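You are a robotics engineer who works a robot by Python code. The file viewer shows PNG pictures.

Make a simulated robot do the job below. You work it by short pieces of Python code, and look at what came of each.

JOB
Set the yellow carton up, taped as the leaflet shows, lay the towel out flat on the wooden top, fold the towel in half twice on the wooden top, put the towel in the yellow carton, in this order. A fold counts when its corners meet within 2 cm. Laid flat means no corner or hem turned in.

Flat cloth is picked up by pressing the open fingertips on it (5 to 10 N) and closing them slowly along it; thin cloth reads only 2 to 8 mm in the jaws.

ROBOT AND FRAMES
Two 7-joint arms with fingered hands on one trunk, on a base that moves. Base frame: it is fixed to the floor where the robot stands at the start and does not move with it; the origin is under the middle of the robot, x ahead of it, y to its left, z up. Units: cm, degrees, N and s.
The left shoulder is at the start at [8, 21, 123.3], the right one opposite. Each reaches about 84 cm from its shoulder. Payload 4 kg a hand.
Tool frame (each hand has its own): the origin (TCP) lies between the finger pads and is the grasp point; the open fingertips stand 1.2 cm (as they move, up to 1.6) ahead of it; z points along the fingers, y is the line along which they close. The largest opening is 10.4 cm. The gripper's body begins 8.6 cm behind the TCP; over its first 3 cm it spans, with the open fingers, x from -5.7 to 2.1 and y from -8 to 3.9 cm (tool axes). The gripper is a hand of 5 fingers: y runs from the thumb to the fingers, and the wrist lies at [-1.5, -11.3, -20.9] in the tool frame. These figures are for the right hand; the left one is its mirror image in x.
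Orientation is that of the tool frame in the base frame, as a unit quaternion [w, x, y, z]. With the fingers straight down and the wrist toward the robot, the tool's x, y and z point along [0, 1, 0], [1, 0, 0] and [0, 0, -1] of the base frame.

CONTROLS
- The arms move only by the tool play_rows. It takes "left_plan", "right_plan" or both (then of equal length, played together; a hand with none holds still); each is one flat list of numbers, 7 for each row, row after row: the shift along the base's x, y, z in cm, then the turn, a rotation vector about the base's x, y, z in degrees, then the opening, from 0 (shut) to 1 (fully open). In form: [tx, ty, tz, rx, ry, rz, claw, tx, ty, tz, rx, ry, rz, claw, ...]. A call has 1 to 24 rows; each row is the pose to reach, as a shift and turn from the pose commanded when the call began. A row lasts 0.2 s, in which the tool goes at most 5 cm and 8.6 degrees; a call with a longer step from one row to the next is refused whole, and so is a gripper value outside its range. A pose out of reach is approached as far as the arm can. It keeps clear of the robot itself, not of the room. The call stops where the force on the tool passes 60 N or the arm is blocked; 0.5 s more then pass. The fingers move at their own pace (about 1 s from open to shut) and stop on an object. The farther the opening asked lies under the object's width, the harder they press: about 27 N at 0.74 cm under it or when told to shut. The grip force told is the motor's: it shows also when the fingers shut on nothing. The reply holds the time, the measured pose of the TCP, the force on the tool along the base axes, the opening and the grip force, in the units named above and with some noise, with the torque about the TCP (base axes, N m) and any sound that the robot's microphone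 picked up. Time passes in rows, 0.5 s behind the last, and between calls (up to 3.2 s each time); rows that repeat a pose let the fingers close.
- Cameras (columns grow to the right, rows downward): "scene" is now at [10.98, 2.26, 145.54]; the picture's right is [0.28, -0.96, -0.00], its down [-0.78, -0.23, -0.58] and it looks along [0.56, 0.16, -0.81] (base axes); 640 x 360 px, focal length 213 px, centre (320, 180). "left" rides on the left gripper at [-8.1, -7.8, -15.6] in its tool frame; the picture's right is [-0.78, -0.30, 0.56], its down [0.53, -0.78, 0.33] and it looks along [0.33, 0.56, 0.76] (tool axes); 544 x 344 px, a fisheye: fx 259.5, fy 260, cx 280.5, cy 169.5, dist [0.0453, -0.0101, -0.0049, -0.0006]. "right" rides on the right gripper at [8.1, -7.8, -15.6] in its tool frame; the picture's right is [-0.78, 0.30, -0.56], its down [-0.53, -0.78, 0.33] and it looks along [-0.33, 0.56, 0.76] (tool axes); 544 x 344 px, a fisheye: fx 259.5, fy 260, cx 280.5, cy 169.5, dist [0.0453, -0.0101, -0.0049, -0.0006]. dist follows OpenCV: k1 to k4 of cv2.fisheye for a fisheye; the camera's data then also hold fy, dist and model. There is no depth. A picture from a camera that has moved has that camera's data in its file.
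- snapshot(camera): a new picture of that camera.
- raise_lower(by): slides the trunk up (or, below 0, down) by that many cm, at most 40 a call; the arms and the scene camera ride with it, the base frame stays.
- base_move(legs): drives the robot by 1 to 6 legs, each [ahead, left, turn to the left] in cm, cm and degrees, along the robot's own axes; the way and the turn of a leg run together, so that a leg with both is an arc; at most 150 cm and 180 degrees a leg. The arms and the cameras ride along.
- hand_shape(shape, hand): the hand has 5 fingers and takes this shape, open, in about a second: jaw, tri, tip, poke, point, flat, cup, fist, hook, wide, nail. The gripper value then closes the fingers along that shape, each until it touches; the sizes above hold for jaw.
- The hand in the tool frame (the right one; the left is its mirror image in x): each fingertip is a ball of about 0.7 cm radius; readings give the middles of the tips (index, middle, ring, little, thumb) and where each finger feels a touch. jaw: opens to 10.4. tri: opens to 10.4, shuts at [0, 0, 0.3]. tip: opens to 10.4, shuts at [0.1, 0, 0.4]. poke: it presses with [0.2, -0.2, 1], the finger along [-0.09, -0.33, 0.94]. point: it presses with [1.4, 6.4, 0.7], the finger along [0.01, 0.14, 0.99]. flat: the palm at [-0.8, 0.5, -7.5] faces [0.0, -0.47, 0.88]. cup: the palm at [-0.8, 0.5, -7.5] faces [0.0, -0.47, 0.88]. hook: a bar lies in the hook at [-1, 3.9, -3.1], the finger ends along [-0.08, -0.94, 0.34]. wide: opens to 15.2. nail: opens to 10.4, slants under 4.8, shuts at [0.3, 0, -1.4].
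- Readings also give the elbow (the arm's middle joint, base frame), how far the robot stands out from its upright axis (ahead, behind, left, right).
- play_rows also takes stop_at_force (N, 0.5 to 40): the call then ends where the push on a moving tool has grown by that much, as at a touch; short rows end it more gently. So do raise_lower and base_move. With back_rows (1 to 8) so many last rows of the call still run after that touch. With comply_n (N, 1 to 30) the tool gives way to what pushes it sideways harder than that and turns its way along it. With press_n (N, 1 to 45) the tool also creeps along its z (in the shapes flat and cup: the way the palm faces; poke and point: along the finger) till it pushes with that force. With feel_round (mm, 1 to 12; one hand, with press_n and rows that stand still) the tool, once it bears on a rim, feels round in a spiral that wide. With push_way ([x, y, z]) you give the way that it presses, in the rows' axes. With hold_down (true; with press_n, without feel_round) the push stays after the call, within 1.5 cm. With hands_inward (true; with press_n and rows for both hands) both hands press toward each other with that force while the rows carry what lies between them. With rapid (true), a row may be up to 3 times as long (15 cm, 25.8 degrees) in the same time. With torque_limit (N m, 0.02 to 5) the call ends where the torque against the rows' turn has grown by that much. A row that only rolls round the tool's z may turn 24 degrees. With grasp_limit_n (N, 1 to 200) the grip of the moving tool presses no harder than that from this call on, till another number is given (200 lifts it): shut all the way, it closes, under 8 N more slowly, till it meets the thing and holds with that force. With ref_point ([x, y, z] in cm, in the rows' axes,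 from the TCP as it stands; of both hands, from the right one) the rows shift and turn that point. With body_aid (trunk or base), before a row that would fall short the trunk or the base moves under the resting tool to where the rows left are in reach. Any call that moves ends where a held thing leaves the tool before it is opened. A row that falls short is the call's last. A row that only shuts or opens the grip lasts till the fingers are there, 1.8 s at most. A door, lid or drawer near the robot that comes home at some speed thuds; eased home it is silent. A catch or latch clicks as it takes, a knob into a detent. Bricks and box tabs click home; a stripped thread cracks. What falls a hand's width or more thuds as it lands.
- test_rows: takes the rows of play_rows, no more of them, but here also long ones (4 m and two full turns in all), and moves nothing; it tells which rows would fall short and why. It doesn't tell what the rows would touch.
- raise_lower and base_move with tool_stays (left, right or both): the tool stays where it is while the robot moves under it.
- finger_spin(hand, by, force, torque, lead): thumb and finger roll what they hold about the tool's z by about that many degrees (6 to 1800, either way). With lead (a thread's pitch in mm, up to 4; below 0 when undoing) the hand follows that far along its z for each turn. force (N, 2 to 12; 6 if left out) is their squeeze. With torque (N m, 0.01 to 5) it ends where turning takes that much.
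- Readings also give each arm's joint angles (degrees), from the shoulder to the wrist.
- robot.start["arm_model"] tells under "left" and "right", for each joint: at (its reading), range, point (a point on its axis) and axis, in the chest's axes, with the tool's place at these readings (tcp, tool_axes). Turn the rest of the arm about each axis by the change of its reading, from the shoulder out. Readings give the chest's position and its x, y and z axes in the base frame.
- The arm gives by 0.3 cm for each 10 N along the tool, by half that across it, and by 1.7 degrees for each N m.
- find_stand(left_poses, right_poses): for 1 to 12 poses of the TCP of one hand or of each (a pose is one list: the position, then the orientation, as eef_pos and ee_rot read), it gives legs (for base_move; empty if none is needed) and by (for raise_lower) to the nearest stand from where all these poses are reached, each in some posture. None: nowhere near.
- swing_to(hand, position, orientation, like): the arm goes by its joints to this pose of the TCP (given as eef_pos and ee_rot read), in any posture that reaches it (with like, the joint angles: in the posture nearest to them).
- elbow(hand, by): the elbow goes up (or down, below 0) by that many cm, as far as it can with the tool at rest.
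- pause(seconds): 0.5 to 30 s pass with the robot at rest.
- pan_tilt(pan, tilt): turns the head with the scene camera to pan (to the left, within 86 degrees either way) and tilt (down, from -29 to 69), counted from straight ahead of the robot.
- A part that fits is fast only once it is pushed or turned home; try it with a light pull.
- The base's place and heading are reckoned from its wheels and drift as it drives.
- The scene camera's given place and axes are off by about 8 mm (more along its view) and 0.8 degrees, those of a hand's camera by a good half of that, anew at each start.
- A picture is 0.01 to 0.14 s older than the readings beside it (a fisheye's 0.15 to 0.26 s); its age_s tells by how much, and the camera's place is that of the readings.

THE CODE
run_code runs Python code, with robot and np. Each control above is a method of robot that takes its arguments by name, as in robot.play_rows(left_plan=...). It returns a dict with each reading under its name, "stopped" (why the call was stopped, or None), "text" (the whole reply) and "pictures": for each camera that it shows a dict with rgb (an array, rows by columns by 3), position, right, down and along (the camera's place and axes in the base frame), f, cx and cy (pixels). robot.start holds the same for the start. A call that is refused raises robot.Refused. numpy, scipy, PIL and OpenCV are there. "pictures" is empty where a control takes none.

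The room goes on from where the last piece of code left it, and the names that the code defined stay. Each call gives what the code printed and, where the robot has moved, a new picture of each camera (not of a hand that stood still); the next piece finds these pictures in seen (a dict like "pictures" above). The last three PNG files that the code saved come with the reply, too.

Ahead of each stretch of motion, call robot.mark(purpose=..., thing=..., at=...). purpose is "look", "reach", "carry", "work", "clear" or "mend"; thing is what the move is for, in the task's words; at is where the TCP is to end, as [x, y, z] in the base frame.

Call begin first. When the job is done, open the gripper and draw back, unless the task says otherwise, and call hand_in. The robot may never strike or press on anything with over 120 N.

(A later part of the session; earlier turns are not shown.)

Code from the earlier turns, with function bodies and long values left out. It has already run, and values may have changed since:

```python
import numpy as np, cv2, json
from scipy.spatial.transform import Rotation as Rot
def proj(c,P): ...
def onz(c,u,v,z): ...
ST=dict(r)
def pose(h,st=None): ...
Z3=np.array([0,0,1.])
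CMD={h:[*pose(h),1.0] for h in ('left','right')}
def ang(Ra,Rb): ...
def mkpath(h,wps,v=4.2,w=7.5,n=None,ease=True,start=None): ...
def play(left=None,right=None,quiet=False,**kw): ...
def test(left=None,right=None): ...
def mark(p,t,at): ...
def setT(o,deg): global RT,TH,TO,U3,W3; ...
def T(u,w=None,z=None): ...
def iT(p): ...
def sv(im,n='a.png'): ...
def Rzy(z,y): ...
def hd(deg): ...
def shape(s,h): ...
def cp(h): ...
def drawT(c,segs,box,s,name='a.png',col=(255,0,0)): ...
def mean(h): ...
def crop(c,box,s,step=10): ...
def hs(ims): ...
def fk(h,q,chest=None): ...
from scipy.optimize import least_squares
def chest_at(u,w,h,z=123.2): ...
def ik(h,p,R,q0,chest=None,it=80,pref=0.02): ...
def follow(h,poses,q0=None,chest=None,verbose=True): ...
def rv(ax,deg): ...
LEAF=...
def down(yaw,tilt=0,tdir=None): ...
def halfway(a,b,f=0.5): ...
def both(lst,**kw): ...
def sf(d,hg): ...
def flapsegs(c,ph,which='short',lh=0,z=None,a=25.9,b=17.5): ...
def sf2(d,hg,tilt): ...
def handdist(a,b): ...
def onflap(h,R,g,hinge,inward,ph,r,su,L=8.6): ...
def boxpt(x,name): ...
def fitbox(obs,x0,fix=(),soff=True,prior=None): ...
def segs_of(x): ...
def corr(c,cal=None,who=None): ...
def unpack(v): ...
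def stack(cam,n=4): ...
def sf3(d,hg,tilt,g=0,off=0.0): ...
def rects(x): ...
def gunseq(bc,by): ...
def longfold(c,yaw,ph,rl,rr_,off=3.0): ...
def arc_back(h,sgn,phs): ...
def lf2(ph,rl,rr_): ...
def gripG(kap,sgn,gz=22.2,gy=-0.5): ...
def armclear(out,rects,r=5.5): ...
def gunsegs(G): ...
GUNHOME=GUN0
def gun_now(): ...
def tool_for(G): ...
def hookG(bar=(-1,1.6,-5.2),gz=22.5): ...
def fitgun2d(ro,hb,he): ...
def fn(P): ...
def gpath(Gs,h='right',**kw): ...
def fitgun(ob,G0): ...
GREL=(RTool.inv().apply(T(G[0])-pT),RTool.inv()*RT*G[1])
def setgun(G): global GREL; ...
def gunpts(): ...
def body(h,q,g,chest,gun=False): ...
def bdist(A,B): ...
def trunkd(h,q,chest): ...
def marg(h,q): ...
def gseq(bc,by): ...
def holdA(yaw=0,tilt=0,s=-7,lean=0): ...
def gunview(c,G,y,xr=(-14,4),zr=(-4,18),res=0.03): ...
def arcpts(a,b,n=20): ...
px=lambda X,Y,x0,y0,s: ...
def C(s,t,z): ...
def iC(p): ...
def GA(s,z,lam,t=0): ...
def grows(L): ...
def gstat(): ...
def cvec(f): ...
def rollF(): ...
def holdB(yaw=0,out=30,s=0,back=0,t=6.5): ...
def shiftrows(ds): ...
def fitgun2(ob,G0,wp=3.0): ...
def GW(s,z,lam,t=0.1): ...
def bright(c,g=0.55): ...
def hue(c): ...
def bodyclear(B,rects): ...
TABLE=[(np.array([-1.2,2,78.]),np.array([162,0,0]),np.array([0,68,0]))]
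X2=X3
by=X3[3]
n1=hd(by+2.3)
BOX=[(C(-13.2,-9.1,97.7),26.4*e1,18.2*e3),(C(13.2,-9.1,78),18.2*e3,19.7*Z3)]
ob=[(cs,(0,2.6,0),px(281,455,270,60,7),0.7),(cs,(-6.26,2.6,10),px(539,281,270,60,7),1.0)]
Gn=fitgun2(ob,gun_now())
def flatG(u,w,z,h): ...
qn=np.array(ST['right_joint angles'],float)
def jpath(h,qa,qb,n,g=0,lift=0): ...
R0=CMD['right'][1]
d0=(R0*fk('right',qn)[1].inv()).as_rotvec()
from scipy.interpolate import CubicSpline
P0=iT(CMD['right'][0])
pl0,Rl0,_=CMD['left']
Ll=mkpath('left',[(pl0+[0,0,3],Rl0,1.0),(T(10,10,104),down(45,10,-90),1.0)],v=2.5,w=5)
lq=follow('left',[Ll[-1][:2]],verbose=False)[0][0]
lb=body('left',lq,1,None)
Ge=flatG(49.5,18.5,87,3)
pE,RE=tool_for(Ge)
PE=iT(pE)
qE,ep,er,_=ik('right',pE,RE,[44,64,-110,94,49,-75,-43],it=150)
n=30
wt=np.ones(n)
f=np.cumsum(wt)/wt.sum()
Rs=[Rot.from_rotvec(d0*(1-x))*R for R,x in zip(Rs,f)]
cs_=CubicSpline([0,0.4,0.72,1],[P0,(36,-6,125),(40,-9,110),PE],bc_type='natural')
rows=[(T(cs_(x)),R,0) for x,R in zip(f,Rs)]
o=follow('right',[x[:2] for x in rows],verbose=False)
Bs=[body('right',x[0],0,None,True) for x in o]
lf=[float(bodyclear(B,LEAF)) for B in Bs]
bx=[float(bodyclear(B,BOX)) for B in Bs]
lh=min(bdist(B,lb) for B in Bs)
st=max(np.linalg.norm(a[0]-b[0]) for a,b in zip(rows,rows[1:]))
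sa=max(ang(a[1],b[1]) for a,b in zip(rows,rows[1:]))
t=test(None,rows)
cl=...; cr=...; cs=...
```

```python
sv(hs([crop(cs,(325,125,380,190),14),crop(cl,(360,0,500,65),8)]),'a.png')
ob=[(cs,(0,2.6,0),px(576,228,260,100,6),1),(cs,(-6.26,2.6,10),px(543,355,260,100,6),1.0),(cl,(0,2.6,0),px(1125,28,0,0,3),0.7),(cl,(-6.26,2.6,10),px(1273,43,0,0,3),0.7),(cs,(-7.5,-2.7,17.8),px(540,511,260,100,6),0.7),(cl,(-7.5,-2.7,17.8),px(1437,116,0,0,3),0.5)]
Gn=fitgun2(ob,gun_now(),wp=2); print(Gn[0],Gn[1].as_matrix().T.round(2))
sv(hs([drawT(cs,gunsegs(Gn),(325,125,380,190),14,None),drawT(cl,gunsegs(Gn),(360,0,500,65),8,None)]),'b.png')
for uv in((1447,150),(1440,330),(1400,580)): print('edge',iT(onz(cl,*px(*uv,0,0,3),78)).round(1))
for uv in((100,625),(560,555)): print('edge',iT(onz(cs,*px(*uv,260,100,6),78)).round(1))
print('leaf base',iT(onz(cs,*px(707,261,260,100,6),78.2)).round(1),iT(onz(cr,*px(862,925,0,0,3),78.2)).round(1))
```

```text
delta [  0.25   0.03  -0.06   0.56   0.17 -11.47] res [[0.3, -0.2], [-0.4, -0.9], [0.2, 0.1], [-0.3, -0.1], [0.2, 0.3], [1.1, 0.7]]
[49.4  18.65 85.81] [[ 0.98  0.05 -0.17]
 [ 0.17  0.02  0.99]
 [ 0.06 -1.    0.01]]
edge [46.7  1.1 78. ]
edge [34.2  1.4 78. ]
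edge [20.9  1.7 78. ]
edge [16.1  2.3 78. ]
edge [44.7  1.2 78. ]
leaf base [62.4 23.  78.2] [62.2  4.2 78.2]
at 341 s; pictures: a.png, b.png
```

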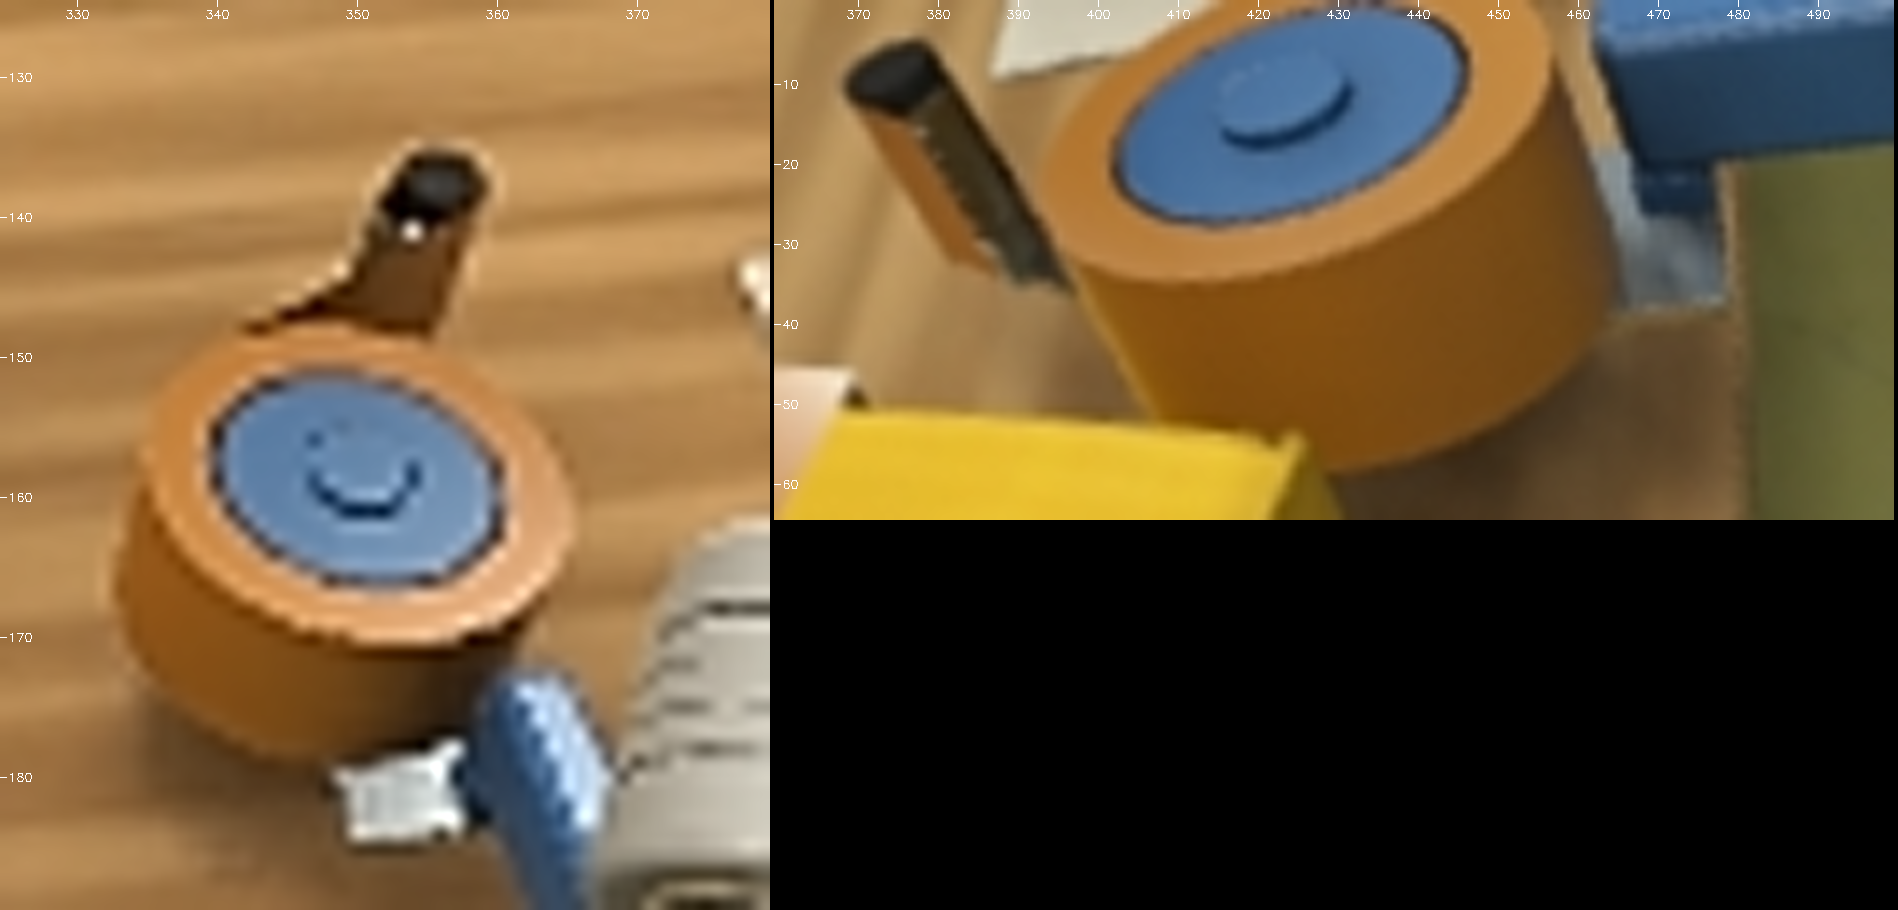

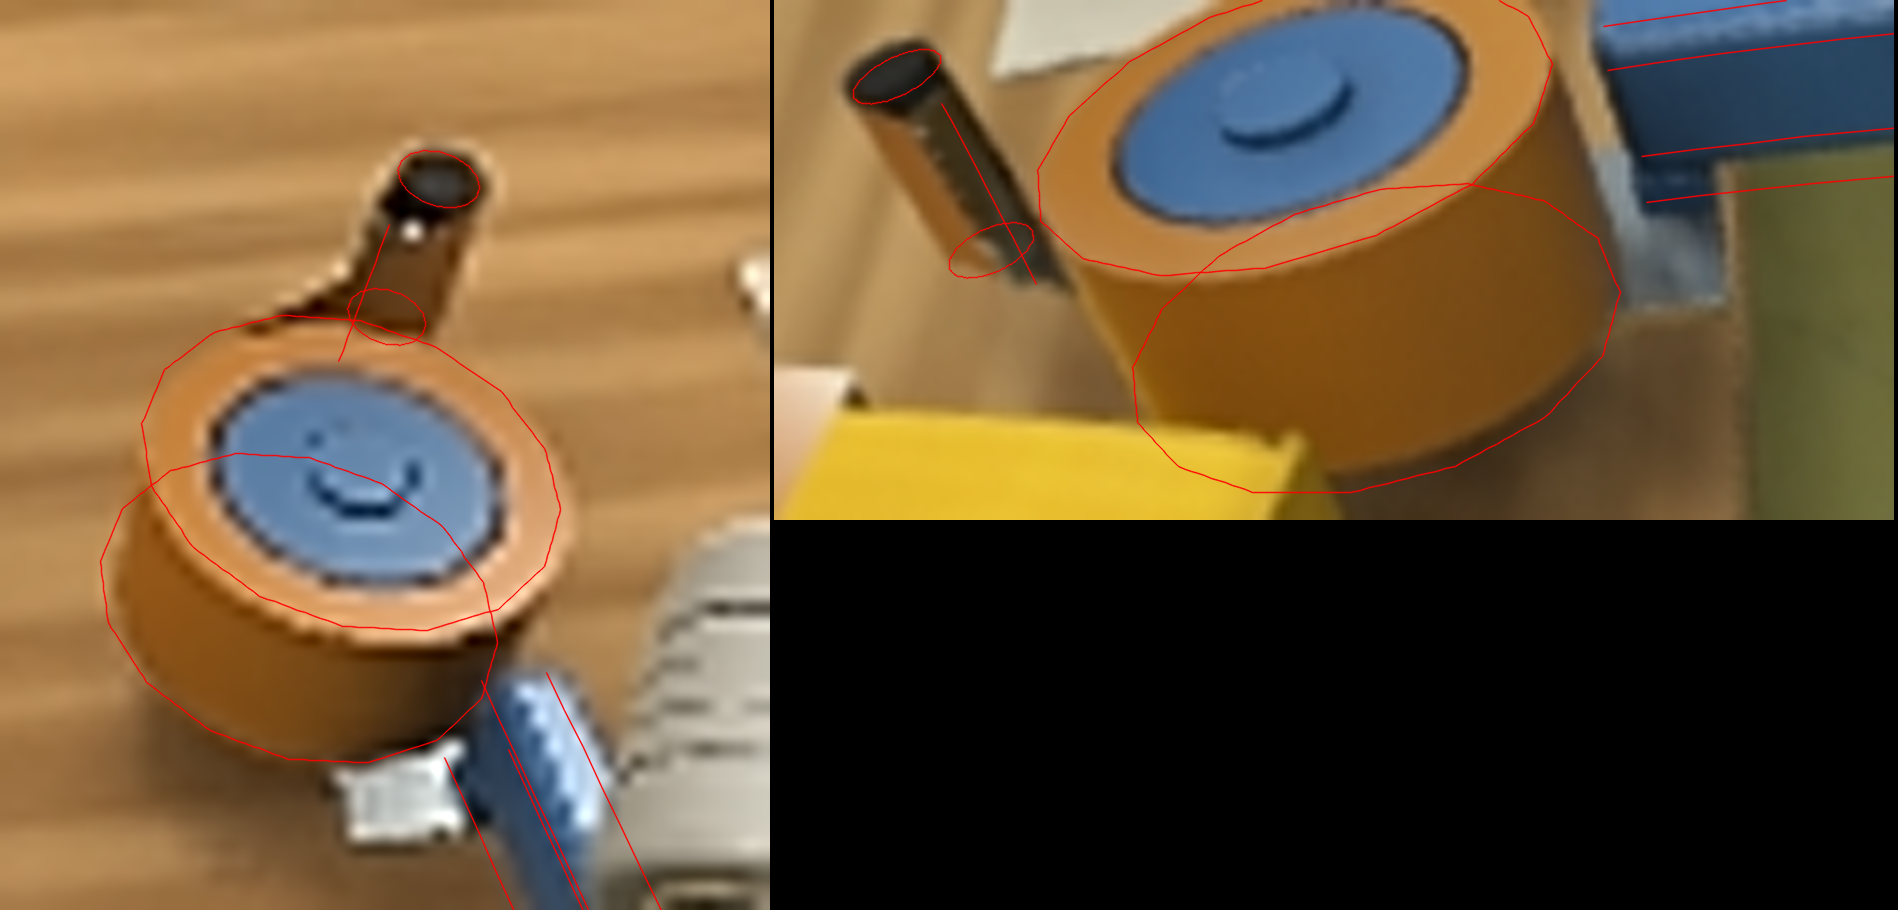

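```python
setgun(Gn); CMD['right'][0],CMD['right'][1]=pose('right')
rows=gpath([flatG(49.5,19.3,83.3,3),flatG(49.5,19.3,81.4,3)],v=1.8,w=4)
o=follow('right',[x[:2] for x in rows],verbose=False); print([float(bodyclear(body('right',x[0],0,None,True),LEAF)) for x in o],len(rows))
mark('carry','tape gun, back to its place',rows[-1][0])
r=play(None,rows,quiet=True); print(gun_now()[0],ST['right_contact_force'],ST['right_wrist_torque'])
p,R,_=CMD['right']
r=play(None,[(p-[0,0,dz],R,0) for dz in(0.3,0.55,0.7,0.7,0.7,0.7)],press_n=4,push_way=[0,0,-1]); G=gun_now(); print(G[0],G[1].as_matrix().T.round(2),ST['right_wrist_torque'])
cs=stack('scene',6); cl=stack('left',4)
sv(hs([drawT(cs,gunsegs(G),(320,130,385,200),13,None),drawT(cl,gunsegs(G),(370,0,510,80),8,None)]),'b.png')
```

```text
[10.5, 10.6, 10.6, 10.7, 10.7] 5
  > right_touch: [[0.37, -0.38, -6.11], [-1.11, -0.63, -6.13], [-2.7, -0.72, -5.92], [-4.86, 1.83, -6.53], -]
  > right joints allow a turn about the tool's z of: [220.0, -150.0]
[49.77 19.25 82.02] [-0.3, 0.3, -4.5] [-0.71, -0.21, -0.04]
  > left_mean force: [0.07, -0.06, -0.16]
  > right_mean force: [0.19, 0.0, -3.12]
  > right_touch: [[0.31, -0.39, -6.03], [-1.06, -0.6, -6.07], [-2.66, -0.84, -5.85], [-4.81, 1.7, -6.5], -]
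  > right joints allow a turn about the tool's z of: [210.0, -140.0]
right p [ 99.11 -16.79  76.36] err [0. 0. 0.] rerr 0.0 F [-0.1, 0.6, -1.5] w 0.36 gf 26.7 q [31.8, 66.8, -122.9, 85.8, 45.4, -68.7, -31.7]
[49.61 19.37 81.02] [[ 1.    0.05 -0.03]
 [ 0.03 -0.02  1.  ]
 [ 0.05 -1.   -0.03]] [-0.5, -0.07, -0.04]
at 344 s; pictures: scene, right, b.png
```

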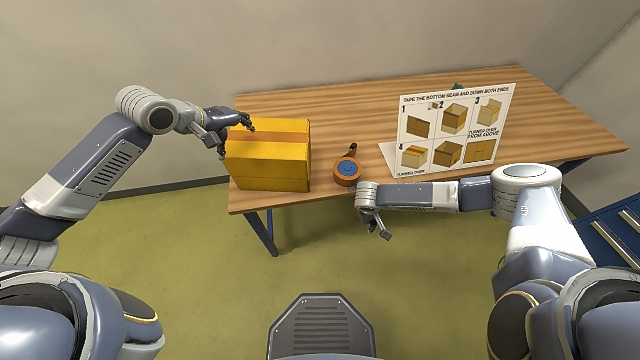

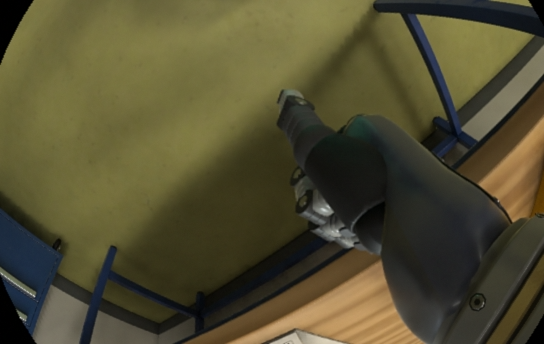

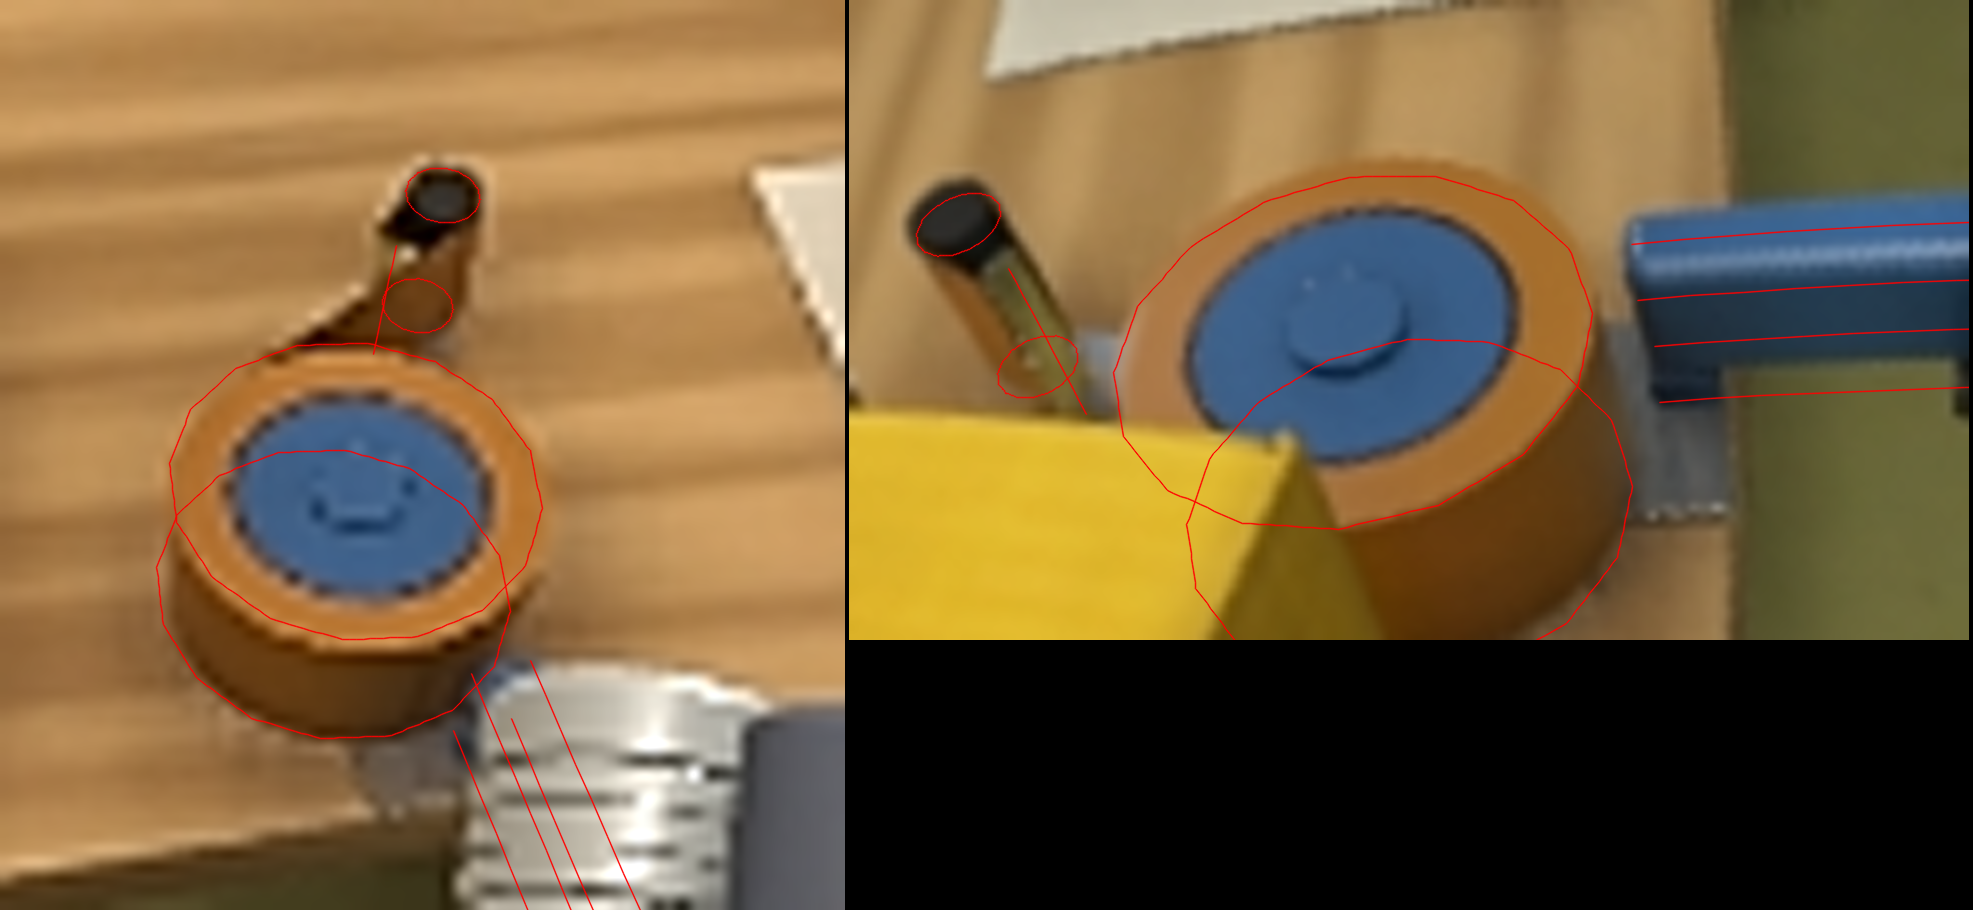

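```python
hc=GREL[0]+GREL[1].apply([-3.9,0,25]); print('handle in tool',hc.round(1))
CMD['right'][0],CMD['right'][1]=pose('right'); p,R,_=CMD['right']
off=-R.apply((np.array([hc[0],3.9,-3.1])-hc)*0.35); print(RT.inv().apply(off).round(1))
ax=RT.apply(G[1].apply([0,0,1])); ax[2]=0
Rv=down(150,20,-60)
rows=[(p,R,g) for g in(0.2,0.45,0.7,1,1)]
rows+=mkpath('right',[(p+off,R,1),(p+off+ax*4,R,1),(p+off+ax*10.5,R,1)],start=rows[-1],v=2.5)
rows+=mkpath('right',[(p+off+ax*12+[0,0,8],R,1),(T(54,-20,99),R,1)],start=rows[-1],v=4)
o=follow('right',[x[:2] for x in rows],verbose=False); print(max(x[1] for x in o),o[-1][0].round(0),len(rows))
mark('clear','tape gun',rows[-1][0])
r=play(None,rows)
cs=stack('scene',6); cl=stack('left',4); cr=stack('right',6)
sv(hs([drawT(cs,gunsegs(G),(320,130,385,230),9,None),drawT(cl,gunsegs(G),(370,0,544,80),7,None)]),'b.png'); drawT(bright(cr,0.7),[],(0,0,544,344),3,'a.png')
```

```text
handle in tool [-4.2  0.  -6.4]
[-0.2 -0.3  1.8]
0.006518916712209689 [  51.   84.  -97.  131.   64. -101.  -30.] 19
  > right joints allow a turn about the tool's z of: [40.0, -140.0]
right p [ 98.38 -28.28  98.76] err [ 0.12 -0.09 -0.24] rerr 0.5 F [0.0, 1.2, -0.1] w 3.96 gf 0.1 q [50.2, 91.8, -101.9, 131.5, 67.9, -93.5, -26.4]
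at 350 s; pictures: scene, right, b.png, a.png
```

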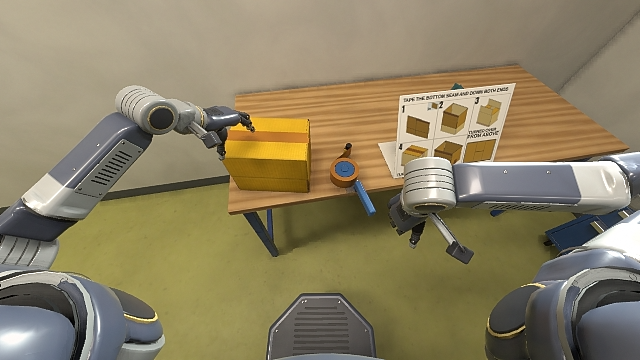

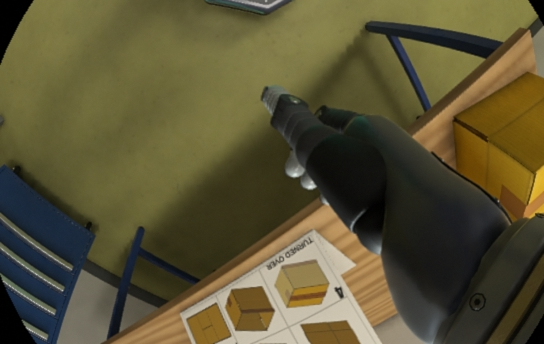

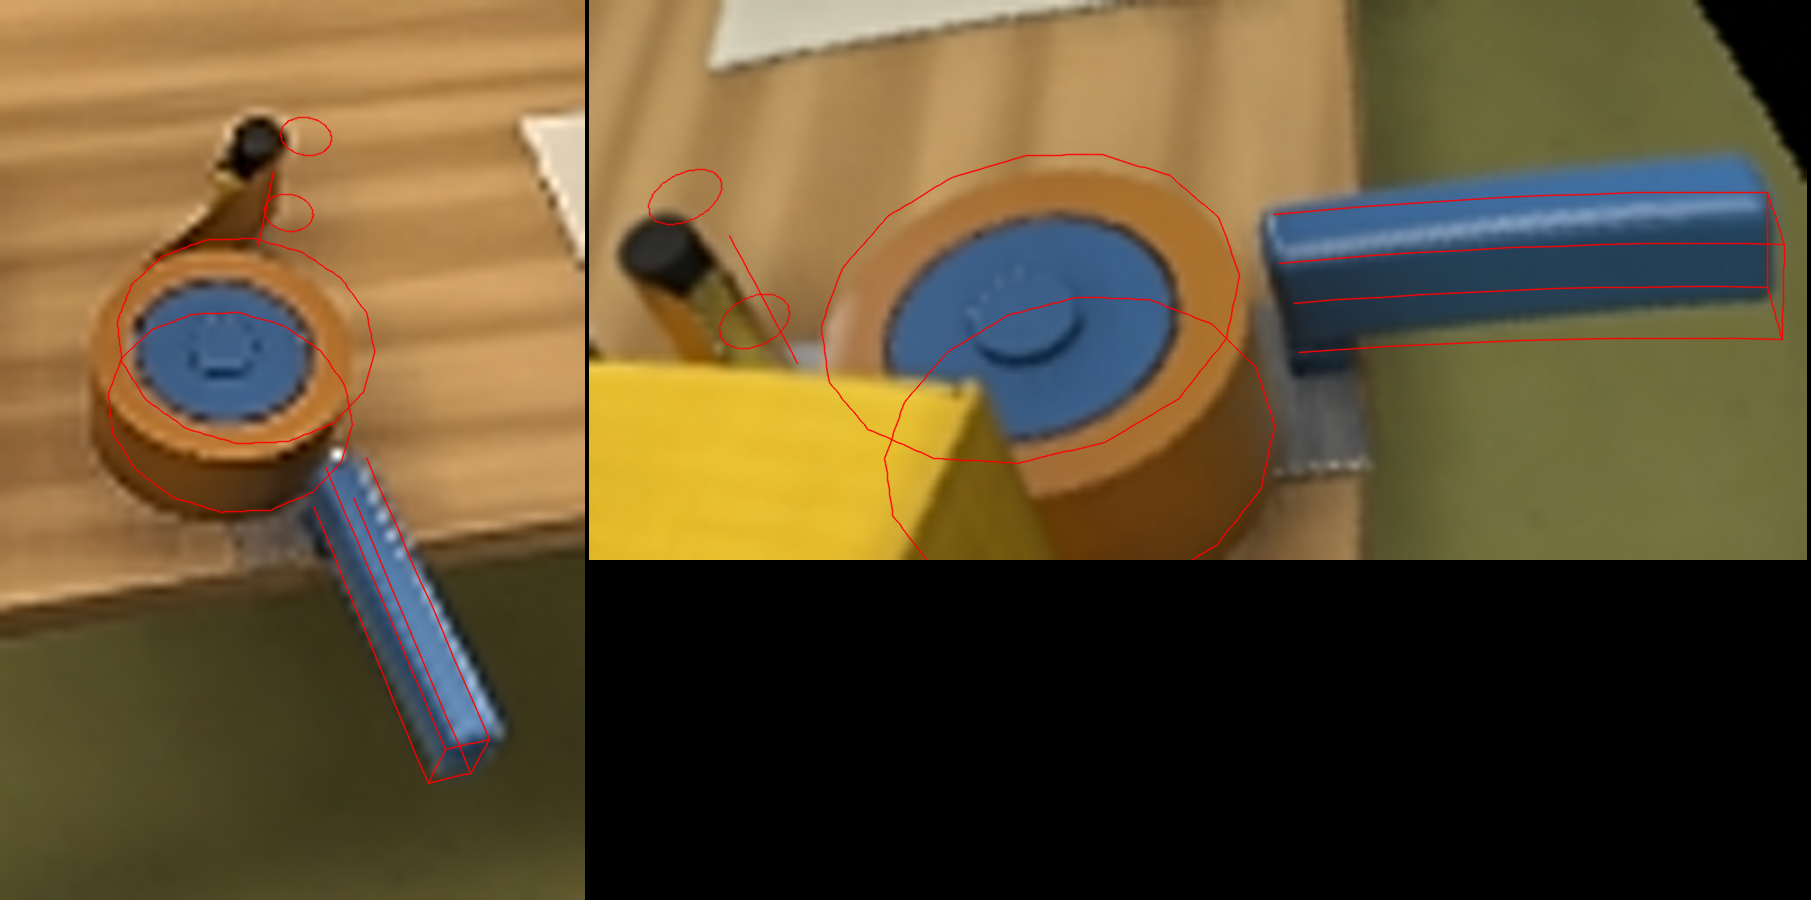

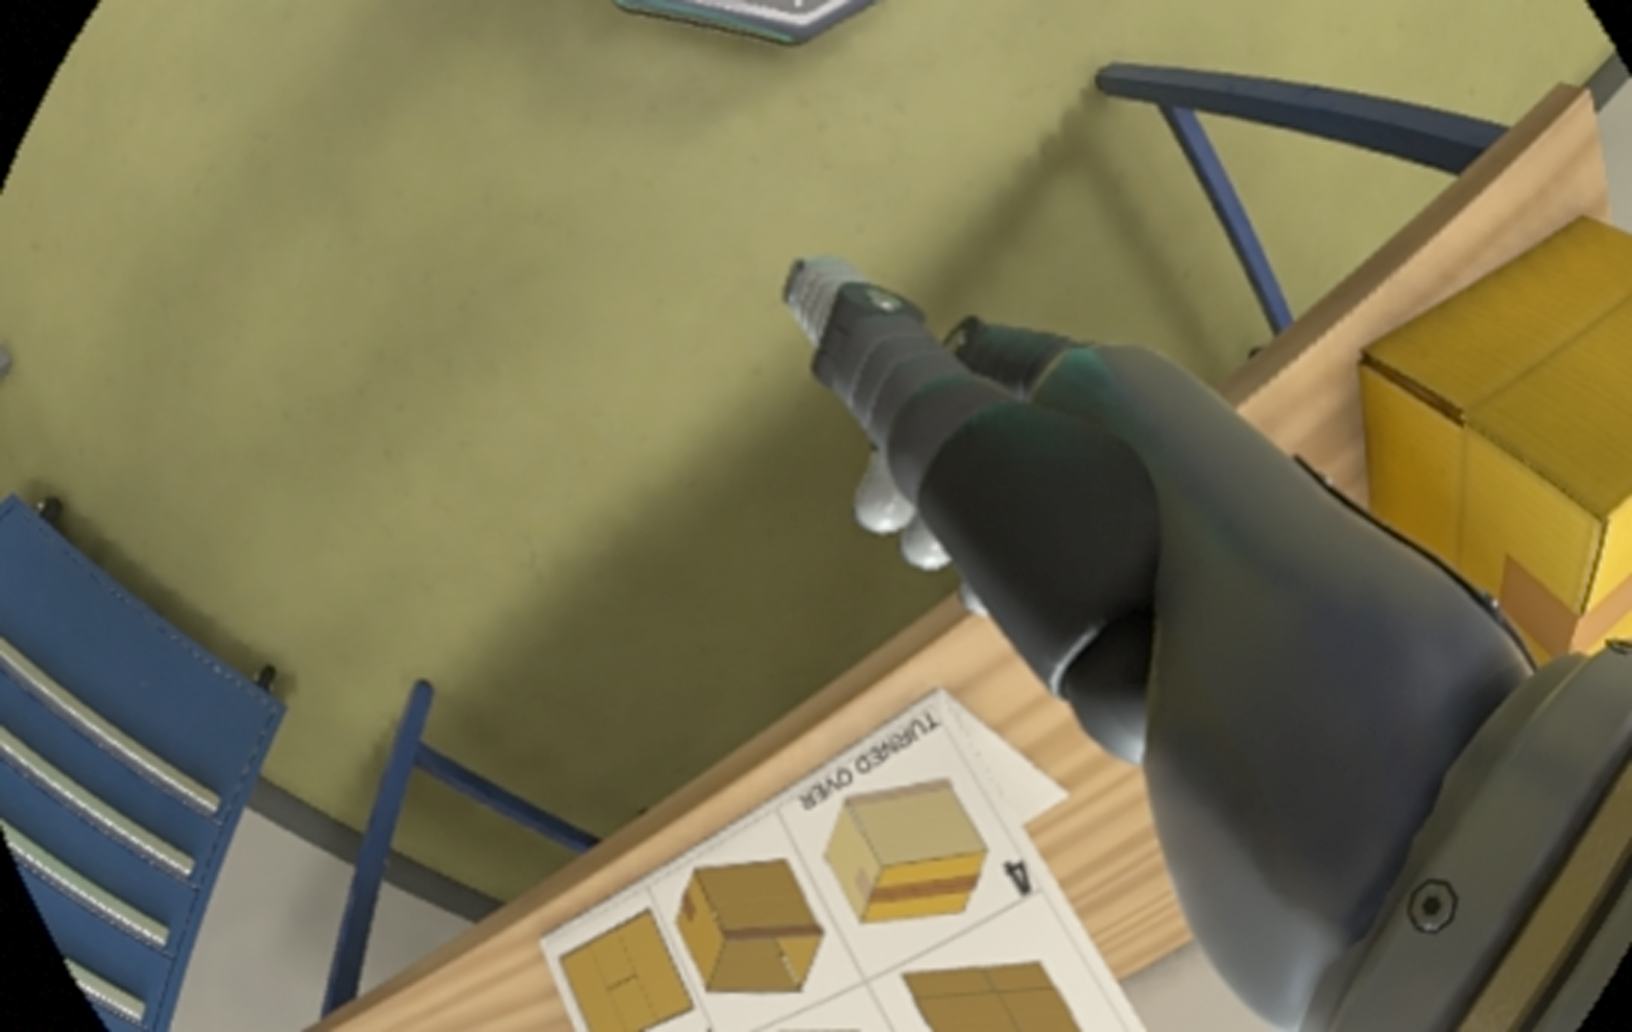

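```python
def fitflat(ob,x0):
    def res(v):
        G=flatG(v[0],v[1],80.9,v[2]); return np.concatenate([(proj(c,T(G[0]+G[1].apply(p)))-uv)*w for c,p,uv,w in ob])
    s=least_squares(res,x0,loss='soft_l1'); print(s.x.round(2),s.fun.reshape(-1,2).round(1).tolist()); return s.x
ob=[(cs,(0,2.6,0),px(258,140,320,130,9),1),(cs,(-6.26,2.6,10),px(222,351,320,130,9),1),(cl,(0,2.6,0),px(662-589,251,370,0,7),.6),(cl,(-6.26,2.6,10),px(1031-589,330,370,0,7),.6),(cs,(-3.9,1.5,29),px(482,738,320,130,9),.7)]
gv=fitflat(ob,[48,19,9]); GL=flatG(gv[0],gv[1],80.9,gv[2])
def rollgrasp(G,tilt=25,z=1.0,dy=0,dz=0.5):
    h=np.degrees(np.arctan2(*G[1].apply([1,0,0])[[1,0]])); c=G[0]+G[1].apply([-6.26,z,10+dz])
    return T(c),down(h+dy,tilt,h+dy-90)
def wbody(q,chest):
    B=body('left',q,1.4,chest); return B
for tilt in(20,30):
    pg,Rg=rollgrasp(GL,tilt); l=follow('left',[(pg+[0,0,12],Rg),(pg,Rg)]); print('box',[bodyclear(wbody(x[0],None),BOX) for x in l],'leaf',bodyclear(wbody(l[1][0],None),LEAF))
    ph,Rh=rollgrasp(GUNHOME,tilt)
    for u,w,h,z in((22,-22,-11,123.5),(22,-22,-11,116),(26,-24,-14,116),(30,-22,-14,120),(22,-26,-20,116)):
        ch=chest_at(u,w,h,z); o=follow('left',[(ph,Rh)],q0=l[1][0],chest=ch,verbose=False)
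        print(tilt,(u,w,h,z),'err %.1f'%o[0][1],o[0][0].round(0),'box',bodyclear(wbody(o[0][0],ch),BOX),'elb',iT(o[0][3][3]).round(0),'wr',iT(o[0][3][5]).round(0))
```

```text
[47.6  19.52  8.17] [[0.1, 0.2], [-0.2, -0.5], [0.5, 0.1], [0.0, 0.1], [0.1, -0.4]]
l tcp [43.  8. 94.] err 0.0 0.0 way 0.0 [  7.  72. -83.  67.  59. -49. -14.] elb [  4.  -7. 114.] wr [ 32.   1. 114.]
l tcp [43.  8. 82.] err 0.0 0.0 way 0.0 [  3.  60. -86.  54.  54. -35. -19.] elb [  5. -10. 108.] wr [ 32.   1. 102.]
box [np.float64(5.2), np.float64(1.7)] leaf 9.5
20 (22, -22, -11, 123.5) err 0.0 [ -7.  65. -74.  20.  71. -31. -38.] box 3.1 elb [  9.  16. 111.] wr [ 28.  38. 102.]
20 (22, -22, -11, 116) err 0.0 [  0.  70. -76.  34.  64. -41. -26.] box 1.0 elb [  6.  18. 106.] wr [ 28.  38. 102.]
20 (26, -24, -14, 116) err 0.0 [ 11.  69. -76.  40.  66. -41. -30.] box 0.7 elb [  7.  16. 105.] wr [ 28.  38. 102.]
20 (30, -22, -14, 120) err 0.0 [ 20.  64. -80.  48.  62. -39. -29.] box 1.5 elb [  7.  17. 106.] wr [ 28.  38. 102.]
20 (22, -26, -20, 116) err 0.0 [ 11.  70. -74.  34.  66. -41. -31.] box 0.8 elb [  7.  16. 105.] wr [ 28.  38. 102.]
l tcp [43.  8. 94.] err 0.0 0.0 way 0.0 [  8.  70. -87.  73.  43. -48.  -4.] elb [  3.  -8. 114.] wr [ 33.  -2. 113.]
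l tcp [43.  8. 82.] err 0.0 0.0 way 0.0 [  4.  58. -90.  60.  32. -34.  -3.] elb [  5. -10. 108.] wr [ 33.  -2. 101.]
box [np.float64(5.2), np.float64(3.5)] leaf 9.4
30 (22, -22, -11, 123.5) err 0.0 [ -4.  63. -82.  29.  48. -27. -14.] box 1.5 elb [  8.  16. 110.] wr [ 30.  34. 101.]
30 (22, -22, -11, 116) err 0.0 [  2.  69. -80.  42.  46. -38. -12.] box -0.3 elb [  5.  17. 105.] wr [ 30.  35. 101.]
30 (26, -24, -14, 116) err 0.0 [ 13.  68. -82.  48.  49. -38. -16.] box -0.5 elb [  6.  16. 105.] wr [ 30.  35. 101.]
30 (30, -22, -14, 120) err 0.0 [ 21.  63. -86.  55.  43. -35. -13.] box 0.1 elb [  6.  17. 106.] wr [ 30.  35. 101.]
30 (22, -26, -20, 116) err 0.0 [ 13.  69. -80.  42.  48. -38. -16.] box -0.4 elb [  6.  16. 105.] wr [ 30.  35. 101.]
at 350 s; pictures: none, as the robot has not moved
```

```python
def rollgrasp(G,tilt=20,side=8,z=0.9,dy=0,dz=0.5):
    h=np.degrees(np.arctan2(*G[1].apply([1,0,0])[[1,0]])); c=G[0]+G[1].apply([-6.26,z,10+dz]); R=down(h+dy,tilt,h+dy-90)
    return T(c),R*rv([1,0,0],-side)
print(RT.inv().apply(rollgrasp(GL,0,8)[1].apply([0,0,-1])).round(2))
for tilt,side,dy in((10,8,0),(20,8,0),(10,12,-10),(15,10,10)):
    pg,Rg=rollgrasp(GL,tilt,side,dy=dy); l=follow('left',[(pg+[0,0,12],Rg),(pg,Rg)],verbose=False); print((tilt,side,dy),'err %.1f'%l[1][1],l[1][0].round(0),'box',[bodyclear(wbody(x[0],None),BOX) for x in l])
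    ph,Rh=rollgrasp(GUNHOME,tilt,side,dy=dy)
    for u,w,h,z in((28,-17,-12,123.5),(34,-18,-12,123.5),(34,-18,-20,123.5),(42,-18,-12,123.5),(34,-17,-20,129)):
        ch=chest_at(u,w,h,z); o=follow('left',[(ph,Rh)],q0=l[1][0],chest=ch,verbose=False)
        print('   ',(u,w,h,z),'err %.1f'%o[0][1],o[0][0].round(0),'box',bodyclear(wbody(o[0][0],ch),BOX),'elb',iT(o[0][3][3]).round(0),'wr',iT(o[0][3][5]).round(0))
```

```text
[-0.14 -0.02  0.99]
(10, 8, 0) err 0.0 [  6.  56. -77.  49.  78. -34. -44.] box [np.float64(5.2), np.float64(-2.1)]
    (28, -17, -12, 123.5) err 0.0 [ 21.  55. -76.  50.  73. -34. -40.] box 0.8 elb [  3.  19. 106.] wr [ 24.  40. 101.]
    (34, -18, -12, 123.5) err 0.0 [ 29.  54. -74.  52.  78. -38. -50.] box 0.4 elb [  6.  16. 105.] wr [ 24.  40. 101.]
    (34, -18, -20, 123.5) err 0.0 [ 45.  51. -77.  61.  73. -39. -47.] box -0.3 elb [  6.  16. 104.] wr [ 24.  40. 101.]
    (42, -18, -12, 123.5) err 0.0 [ 40.  52. -73.  55.  82. -44. -62.] box -0.1 elb [ 10.  13. 105.] wr [ 24.  40. 101.]
    (34, -17, -20, 129) err 0.0 [ 43.  46. -77.  54.  76. -34. -55.] box 1.9 elb [  7.  16. 108.] wr [ 24.  40. 101.]
(20, 8, 0) err 0.0 [  8.  56. -85.  56.  60. -27. -28.] box [np.float64(5.1), np.float64(-1.0)]
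    (28, -17, -12, 123.5) err 0.0 [ 23.  55. -83.  57.  55. -28. -25.] box 0.4 elb [  2.  18. 106.] wr [ 25.  37. 100.]
    (34, -18, -12, 123.5) err 0.0 [ 32.  54. -85.  60.  64. -29. -38.] box -0.0 elb [  5.  16. 106.] wr [ 25.  37. 100.]
    (34, -18, -20, 123.5) err 0.0 [ 48.  52. -87.  68.  59. -31. -35.] box -0.3 elb [  4.  16. 105.] wr [ 25.  37. 100.]
    (42, -18, -12, 123.5) err 0.0 [ 45.  54. -86.  63.  76. -32. -54.] box -0.5 elb [  8.  13. 106.] wr [ 25.  37. 100.]
    (34, -17, -20, 129) err 0.0 [ 46.  48. -91.  61.  62. -23. -40.] box 1.2 elb [  5.  16. 109.] wr [ 25.  37. 100.]
(10, 12, -10) err 0.0 [  4.  54. -68.  42.  94. -42. -73.] box [np.float64(4.8), np.float64(-3.3)]
    (28, -17, -12, 123.5) err 0.0 [ 19.  53. -67.  43.  89. -41. -70.] box -0.2 elb [  4.  18. 105.] wr [ 22.  42. 100.]
    (34, -18, -12, 123.5) err 0.0 [ 27.  52. -65.  44.  91. -46. -77.] box -0.5 elb [  8.  16. 105.] wr [ 22.  42. 100.]
    (34, -18, -20, 123.5) err 0.0 [ 42.  48. -67.  54.  86. -47. -73.] box -1.4 elb [  7.  16. 103.] wr [ 22.  42. 100.]
    (42, -18, -12, 123.5) err 0.0 [ 37.  51. -63.  46.  92. -53. -84.] box -0.8 elb [ 12.  14. 104.] wr [ 22.  42. 100.]
    (34, -17, -20, 129) err 0.0 [ 39.  44. -65.  46.  89. -44. -83.] box 0.9 elb [  9.  16. 107.] wr [ 22.  42. 100.]
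(15, 10, 10) err 0.0 [  8.  55. -85.  58.  49. -28.  -9.] box [np.float64(5.8), np.float64(-0.5)]
    (28, -17, -12, 123.5) err 0.0 [ 23.  54. -82.  58.  44. -29.  -6.] box -0.1 elb [  3.  18. 106.] wr [ 26.  36. 100.]
    (34, -18, -12, 123.5) err 0.0 [ 33.  54. -85.  61.  55. -28. -18.] box -0.3 elb [  5.  16. 106.] wr [ 26.  36. 100.]
    (34, -18, -20, 123.5) err 0.0 [ 48.  51. -87.  69.  50. -30. -16.] box -0.7 elb [  4.  16. 105.] wr [ 26.  36. 100.]
    (42, -18, -12, 123.5) err 0.0 [ 46.  55. -89.  65.  69. -28. -35.] box -0.4 elb [  8.  13. 106.] wr [ 26.  36. 100.]
    (34, -17, -20, 129) err 0.0 [ 47.  47. -91.  62.  49. -22. -18.] box 0.8 elb [  5.  16. 109.] wr [ 26.  36. 100.]
at 350 s; pictures: none, as the robot has not moved
```

```python
for tilt,side,dy in((12,-10,0),(22,-10,0),(15,-14,0)):
    pg,Rg=rollgrasp(GL,tilt,side,dy=dy); l=follow('left',[(pg+[0,0,12],Rg),(pg,Rg)],verbose=False); print((tilt,side,dy),'err %.1f'%l[1][1],l[1][0].round(0),'box',[bodyclear(wbody(x[0],None),BOX) for x in l])
    ph,Rh=rollgrasp(GUNHOME,tilt,side,dy=dy)
    for u,w,h,z in((24,-18,-11,123.5),(28,-17,-12,123.5),(32,-18,-12,123.5),(32,-18,-12,128)):
        ch=chest_at(u,w,h,z); o=follow('left',[(ph,Rh)],q0=l[1][0],chest=ch,verbose=False)
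        print('   ',(u,w,h,z),'err %.1f'%o[0][1],o[0][0].round(0),'box',bodyclear(wbody(o[0][0],ch),BOX),'elb',iT(o[0][3][3]).round(0),'wr',iT(o[0][3][5]).round(0))
# flip poses
def fliph(h,ang_,c,gap=0,a=None):
    sg=1 if h=='right' else -1; z=-sg*n1; wr=-np.cos(np.radians(ang_))*hd(by+92.3)+np.sin(np.radians(ang_))*Z3
    return T(c+sg*n1*(13.3+1.05+gap)),RT*Rzy(z,-wr)
for u,w,h,z in((24,-18,-11,123.5),(28,-19,-12,123.5),(22,-30,-12,123.5),(14,-30,-12,123.5)):
    ch=chest_at(u,w,h,z); print((u,w,h,z))
    for hh,q0 in(('left',[30,50,-60,100,60,-80,30]),('right',[30,50,-60,100,60,-80,30])):
        o=follow(hh,[fliph(hh,a,C(0,0,zz)) for a,zz in((-35,91),(-35,91),(0,97),(45,98),(90,97),(145,85))],q0=q0,chest=ch,verbose=False)[1:]
        print('  ',hh,'err %.1f'%max(max(x[1],x[2]/3) for x in o),'marg',[round(marg(hh,x[0])) for x in o],o[0][0].round(0),o[-1][0].round(0),'leaf',min(bodyclear(body(hh,x[0],.6,ch),LEAF) for x in o),'tab',[float(bodyclear(body(hh,x[0],.6,ch),TABLE)) for x in(o[0],o[-1])])
```

```text
(12, -10, 0) err 0.0 [ -6.  65. -82.  41.  67. -47. -26.] box [np.float64(5.4), np.float64(3.3)]
    (24, -18, -11, 123.5) err 0.0 [ -5.  67. -76.  25.  70. -45. -29.] box 5.7 elb [ 10.  20. 111.] wr [ 31.  41. 104.]
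    (28, -17, -12, 123.5) err 0.0 [  9.  64. -80.  41.  65. -47. -23.] box 5.2 elb [  9.  22. 110.] wr [ 31.  41. 104.]
    (32, -18, -12, 123.5) err 0.0 [ 15.  63. -79.  43.  65. -48. -28.] box 4.8 elb [ 10.  20. 110.] wr [ 31.  41. 104.]
    (32, -18, -12, 128) err 0.0 [ 11.  60. -78.  35.  67. -43. -33.] box 6.4 elb [ 12.  20. 113.] wr [ 31.  41. 104.]
(22, -10, 0) err 0.0 [ -4.  64. -87.  49.  51. -44. -11.] box [np.float64(5.4), np.float64(4.3)]
    (24, -18, -11, 123.5) err 0.0 [ -2.  65. -82.  35.  53. -43. -12.] box 4.7 elb [  9.  20. 111.] wr [ 32.  38. 103.]
    (28, -17, -12, 123.5) err 0.0 [ 10.  63. -85.  49.  48. -45.  -9.] box 4.3 elb [  8.  22. 110.] wr [ 32.  38. 103.]
    (32, -18, -12, 123.5) err 0.0 [ 17.  62. -85.  52.  49. -45. -14.] box 3.9 elb [  9.  20. 109.] wr [ 32.  38. 103.]
    (32, -18, -12, 128) err 0.0 [ 13.  58. -86.  44.  49. -39. -16.] box 5.5 elb [ 10.  19. 112.] wr [ 32.  38. 103.]
(15, -14, 0) err 0.0 [ -9.  66. -84.  39.  63. -49. -21.] box [np.float64(5.5), np.float64(4.5)]
    (24, -18, -11, 123.5) err 0.0 [ -8.  68. -78.  22.  66. -47. -25.] box 6.2 elb [ 12.  20. 112.] wr [ 33.  41. 104.]
    (28, -17, -12, 123.5) err 0.0 [  6.  65. -82.  39.  61. -50. -19.] box 5.9 elb [ 10.  22. 111.] wr [ 33.  41. 104.]
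    (32, -18, -12, 123.5) err 0.0 [ 12.  65. -82.  43.  61. -50. -23.] box 5.4 elb [ 11.  21. 110.] wr [ 33.  41. 104.]
    (32, -18, -12, 128) err 0.0 [  8.  61. -81.  34.  62. -44. -27.] box 7.0 elb [ 13.  20. 113.] wr [ 33.  41. 104.]
(24, -18, -11, 123.5)
   left err 0.0 marg [0, 2, 0, 1, 0] [  88.   15.  -45.   53.  113. -115.  -48.] [  67.   54.  -97.   47.  113. -115.  104.] leaf 54.3 tab [8.4, 2.6]
   right err 0.0 marg [18, 30, 21, 7, 2] [ 62. -25. -28.  81.  96. -97. -60.] [  35.   10.  -38.   76.   71. -113.  135.] leaf 2.1 tab [-0.1, 2.0]
(28, -19, -12, 123.5)
   left err 0.0 marg [0, 3, 0, 1, 0] [  90.   25.  -55.   44.  124. -115.  -52.] [  64.   61. -110.   37.  125. -115.   94.] leaf 54.0 tab [8.4, 2.6]
   right err 0.0 marg [24, 27, 23, 14, 14] [ 61. -28. -34.  80.  96. -91. -64.] [  40.   16.  -60.   75.   82. -101.  139.] leaf 1.4 tab [-0.1, 2.0]
(22, -30, -12, 123.5)
   left err 1.4 marg [10, 25, 20, 9, 0] [  57.   33.  -37.   29.  127. -105.  -58.] [  37.   64. -135.   11.  164. -115.   90.] leaf 55.6 tab [8.4, 3.0]
   right err 0.0 marg [33, 52, 42, 26, 15] [ 51.   6. -57.  63. 131. -68. -67.] [  21.   41.  -53.   42.   99. -100.  128.] leaf 1.6 tab [-0.0, 2.0]
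(14, -30, -12, 123.5)
   left err 0.3 marg [21, 33, 26, 13, 0] [ 55.  24. -41.  42. 128. -94. -57.] [  27.   61. -121.    8.  158. -115.   96.] leaf 56.0 tab [8.4, 2.6]
   right err 0.0 marg [35, 44, 35, 20, 8] [ 52.  12. -49.  57. 129. -77. -61.] [  26.   47.  -57.   32.  101. -107.  120.] leaf 2.1 tab [-0.0, 2.1]
at 350 s; pictures: none, as the robot has not moved
```

```python
def fliph(h,a,c,gap=0,tilt=25,n=None):
    n=n1 if n is None else n; sg=1 if h=='right' else -1; f=np.cross(Z3,n)
    y=np.cos(np.radians(a))*Z3+np.sin(np.radians(a))*f; zi=-sg*n; t=np.radians(tilt)
    R=Rzy(zi*np.cos(t)-y*np.sin(t),y*np.cos(t)+zi*np.sin(t)); tip=np.array([-sg*1.0,0.7,0.4])
    return T(c+sg*n*(13.3+0.72+gap)-R.apply(tip)),RT*R
pg,Rg=rollgrasp(GL,20,-10)
mark('reach','tape gun',pg)
shape('wide','left'); shape('jaw','right')
print(ST['left_fingertips'],ST['left_gripper_width'],CMD['left'][2],CMD['right'][2])
for h in('left','right'): CMD[h][0],CMD[h][1]=pose(h)
Ll=mkpath('left',[(T(24,7,104),halfway(CMD['left'][1],Rg),0.95),(T(38,7,101),Rg,0.95),(pg+[0,0,9],Rg,0.95)])
Rw=fliph('right',0,C(0,0,89))[1]
Rr=mkpath('right',[(T(48,-17,115),Rw,0.0)])
n=max(len(Ll),len(Rr)); Ll+=[Ll[-1]]*(n-len(Ll)); Rr+=[Rr[-1]]*(n-len(Rr))
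ol=follow('left',[x[:2] for x in Ll],verbose=False); o=follow('right',[x[:2] for x in Rr],verbose=False)
bx=[float(bodyclear(body('left',x[0],1.45,None),BOX)) for x in ol]; gp=[float(round(bdist(body('left',a[0],1.45,None),body('right',b[0],0.5,None)),0)) for a,b in zip(ol,o)]
print(n,bx,gp,o[-1][0].round(0),max(x[1] for x in o),min(bodyclear(body('right',x[0],.5,None),LEAF) for x in o))
print('after drive, right to leaflet',[float(bodyclear(body('right',o[-1][0],0,chest_at(22.2+5.8*k,-48.1+30*k,-11.5,123.5)),LEAF)) for k in(.5,.75,1)])
t=test(Ll,Rr)
if min(bx)>2.5 and min(gp)>6 and 'every row' in t['text']:
    r=play(Ll,Rr); cs=stack('scene',6); cl=stack('left',4); drawT(cl,gunsegs(GL),(0,0,544,344),3,'a.png'); print(ST['left_fingertips'])
```

```text
left wide [[-0.61, 8.17, -1.37], [1.05, 8.06, -1.23], [2.7, 8.03, -1.29], [4.39, 7.37, -3.36], [0.16, -8.3, -1.37]] 15.16
right jaw [[0.61, 5.77, 0.35], [-1.06, 5.68, 0.2], [-2.71, 5.71, -0.03], [-4.41, 5.55, -1.78], [0.53, -5.58, 0.27]] 9.69
[[-0.62, 8.19, -1.5], [1.06, 8.24, -1.27], [2.69, 8.31, -1.72], [4.61, 7.85, -3.78], [-0.13, -8.3, -1.52]] 15.18 1.0 1.0
18 [4.8, 4.8, 4.9, 5.1, 5.4, 4.4, 3.8, 2.9, 2.9, 4.5, 5.2, 5.2, 5.2, 5.2, 5.2, 5.2, 5.2, 5.2] [29.0, 28.0, 25.0, 22.0, 19.0, 16.0, 13.0, 10.0, 9.0, 10.0, 10.0, 11.0, 11.0, 12.0, 13.0, 13.0, 13.0, 13.0] [ 78.  38. -57.  96. 140. -94. -64.] 0.005477185634237098 27.7
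after drive, right to leaflet [19.2, 12.5, 6.3]
every row is in reach
left fingertips at the last pose, as now bent (base frame): [[100.5, 0.7, 90.6], [100.7, 2.4, 91.0], [100.8, 3.8, 91.9], [100.7, 4.8, 94.6], [84.3, 0.7, 93.5]]
right fingertips at the last pose, as now bent (base frame): [[90.1, -23.8, 120.0], [90.6, -22.2, 120.3], [91.6, -20.8, 120.5], [93.8, -19.9, 121.1], [94.8, -25.5, 109.8]]
  > left joints allow a turn about the tool's z of: [50.0, -120.0]
  > right joints allow a turn about the tool's z of: [200.0, -110.0]
left p [92.36  1.63 90.86] err [0.19 0.09 0.06] rerr 0.4 F [-0.9, 0.2, 0.0] w 14.52 gf 0.1 q [-0.7, 74.3, -87.8, 58.4, 59.8, -53.6, -10.3]
right p [ 92.7  -24.23 115.27] err [-0.16 -0.03  0.27] rerr 0.2 F [-0.1, 0.1, -0.3] w 0.0 gf 26.5 q [84.1, 44.7, -67.8, 97.7, 146.6, -88.9, -68.8]
[[-0.66, 7.79, -1.09], [1.12, 7.87, -0.98], [2.72, 8.02, -1.4], [4.53, 7.56, -3.52], [-0.01, -8.01, -1.18]]
at 357 s; pictures: scene, right, left, a.png
```

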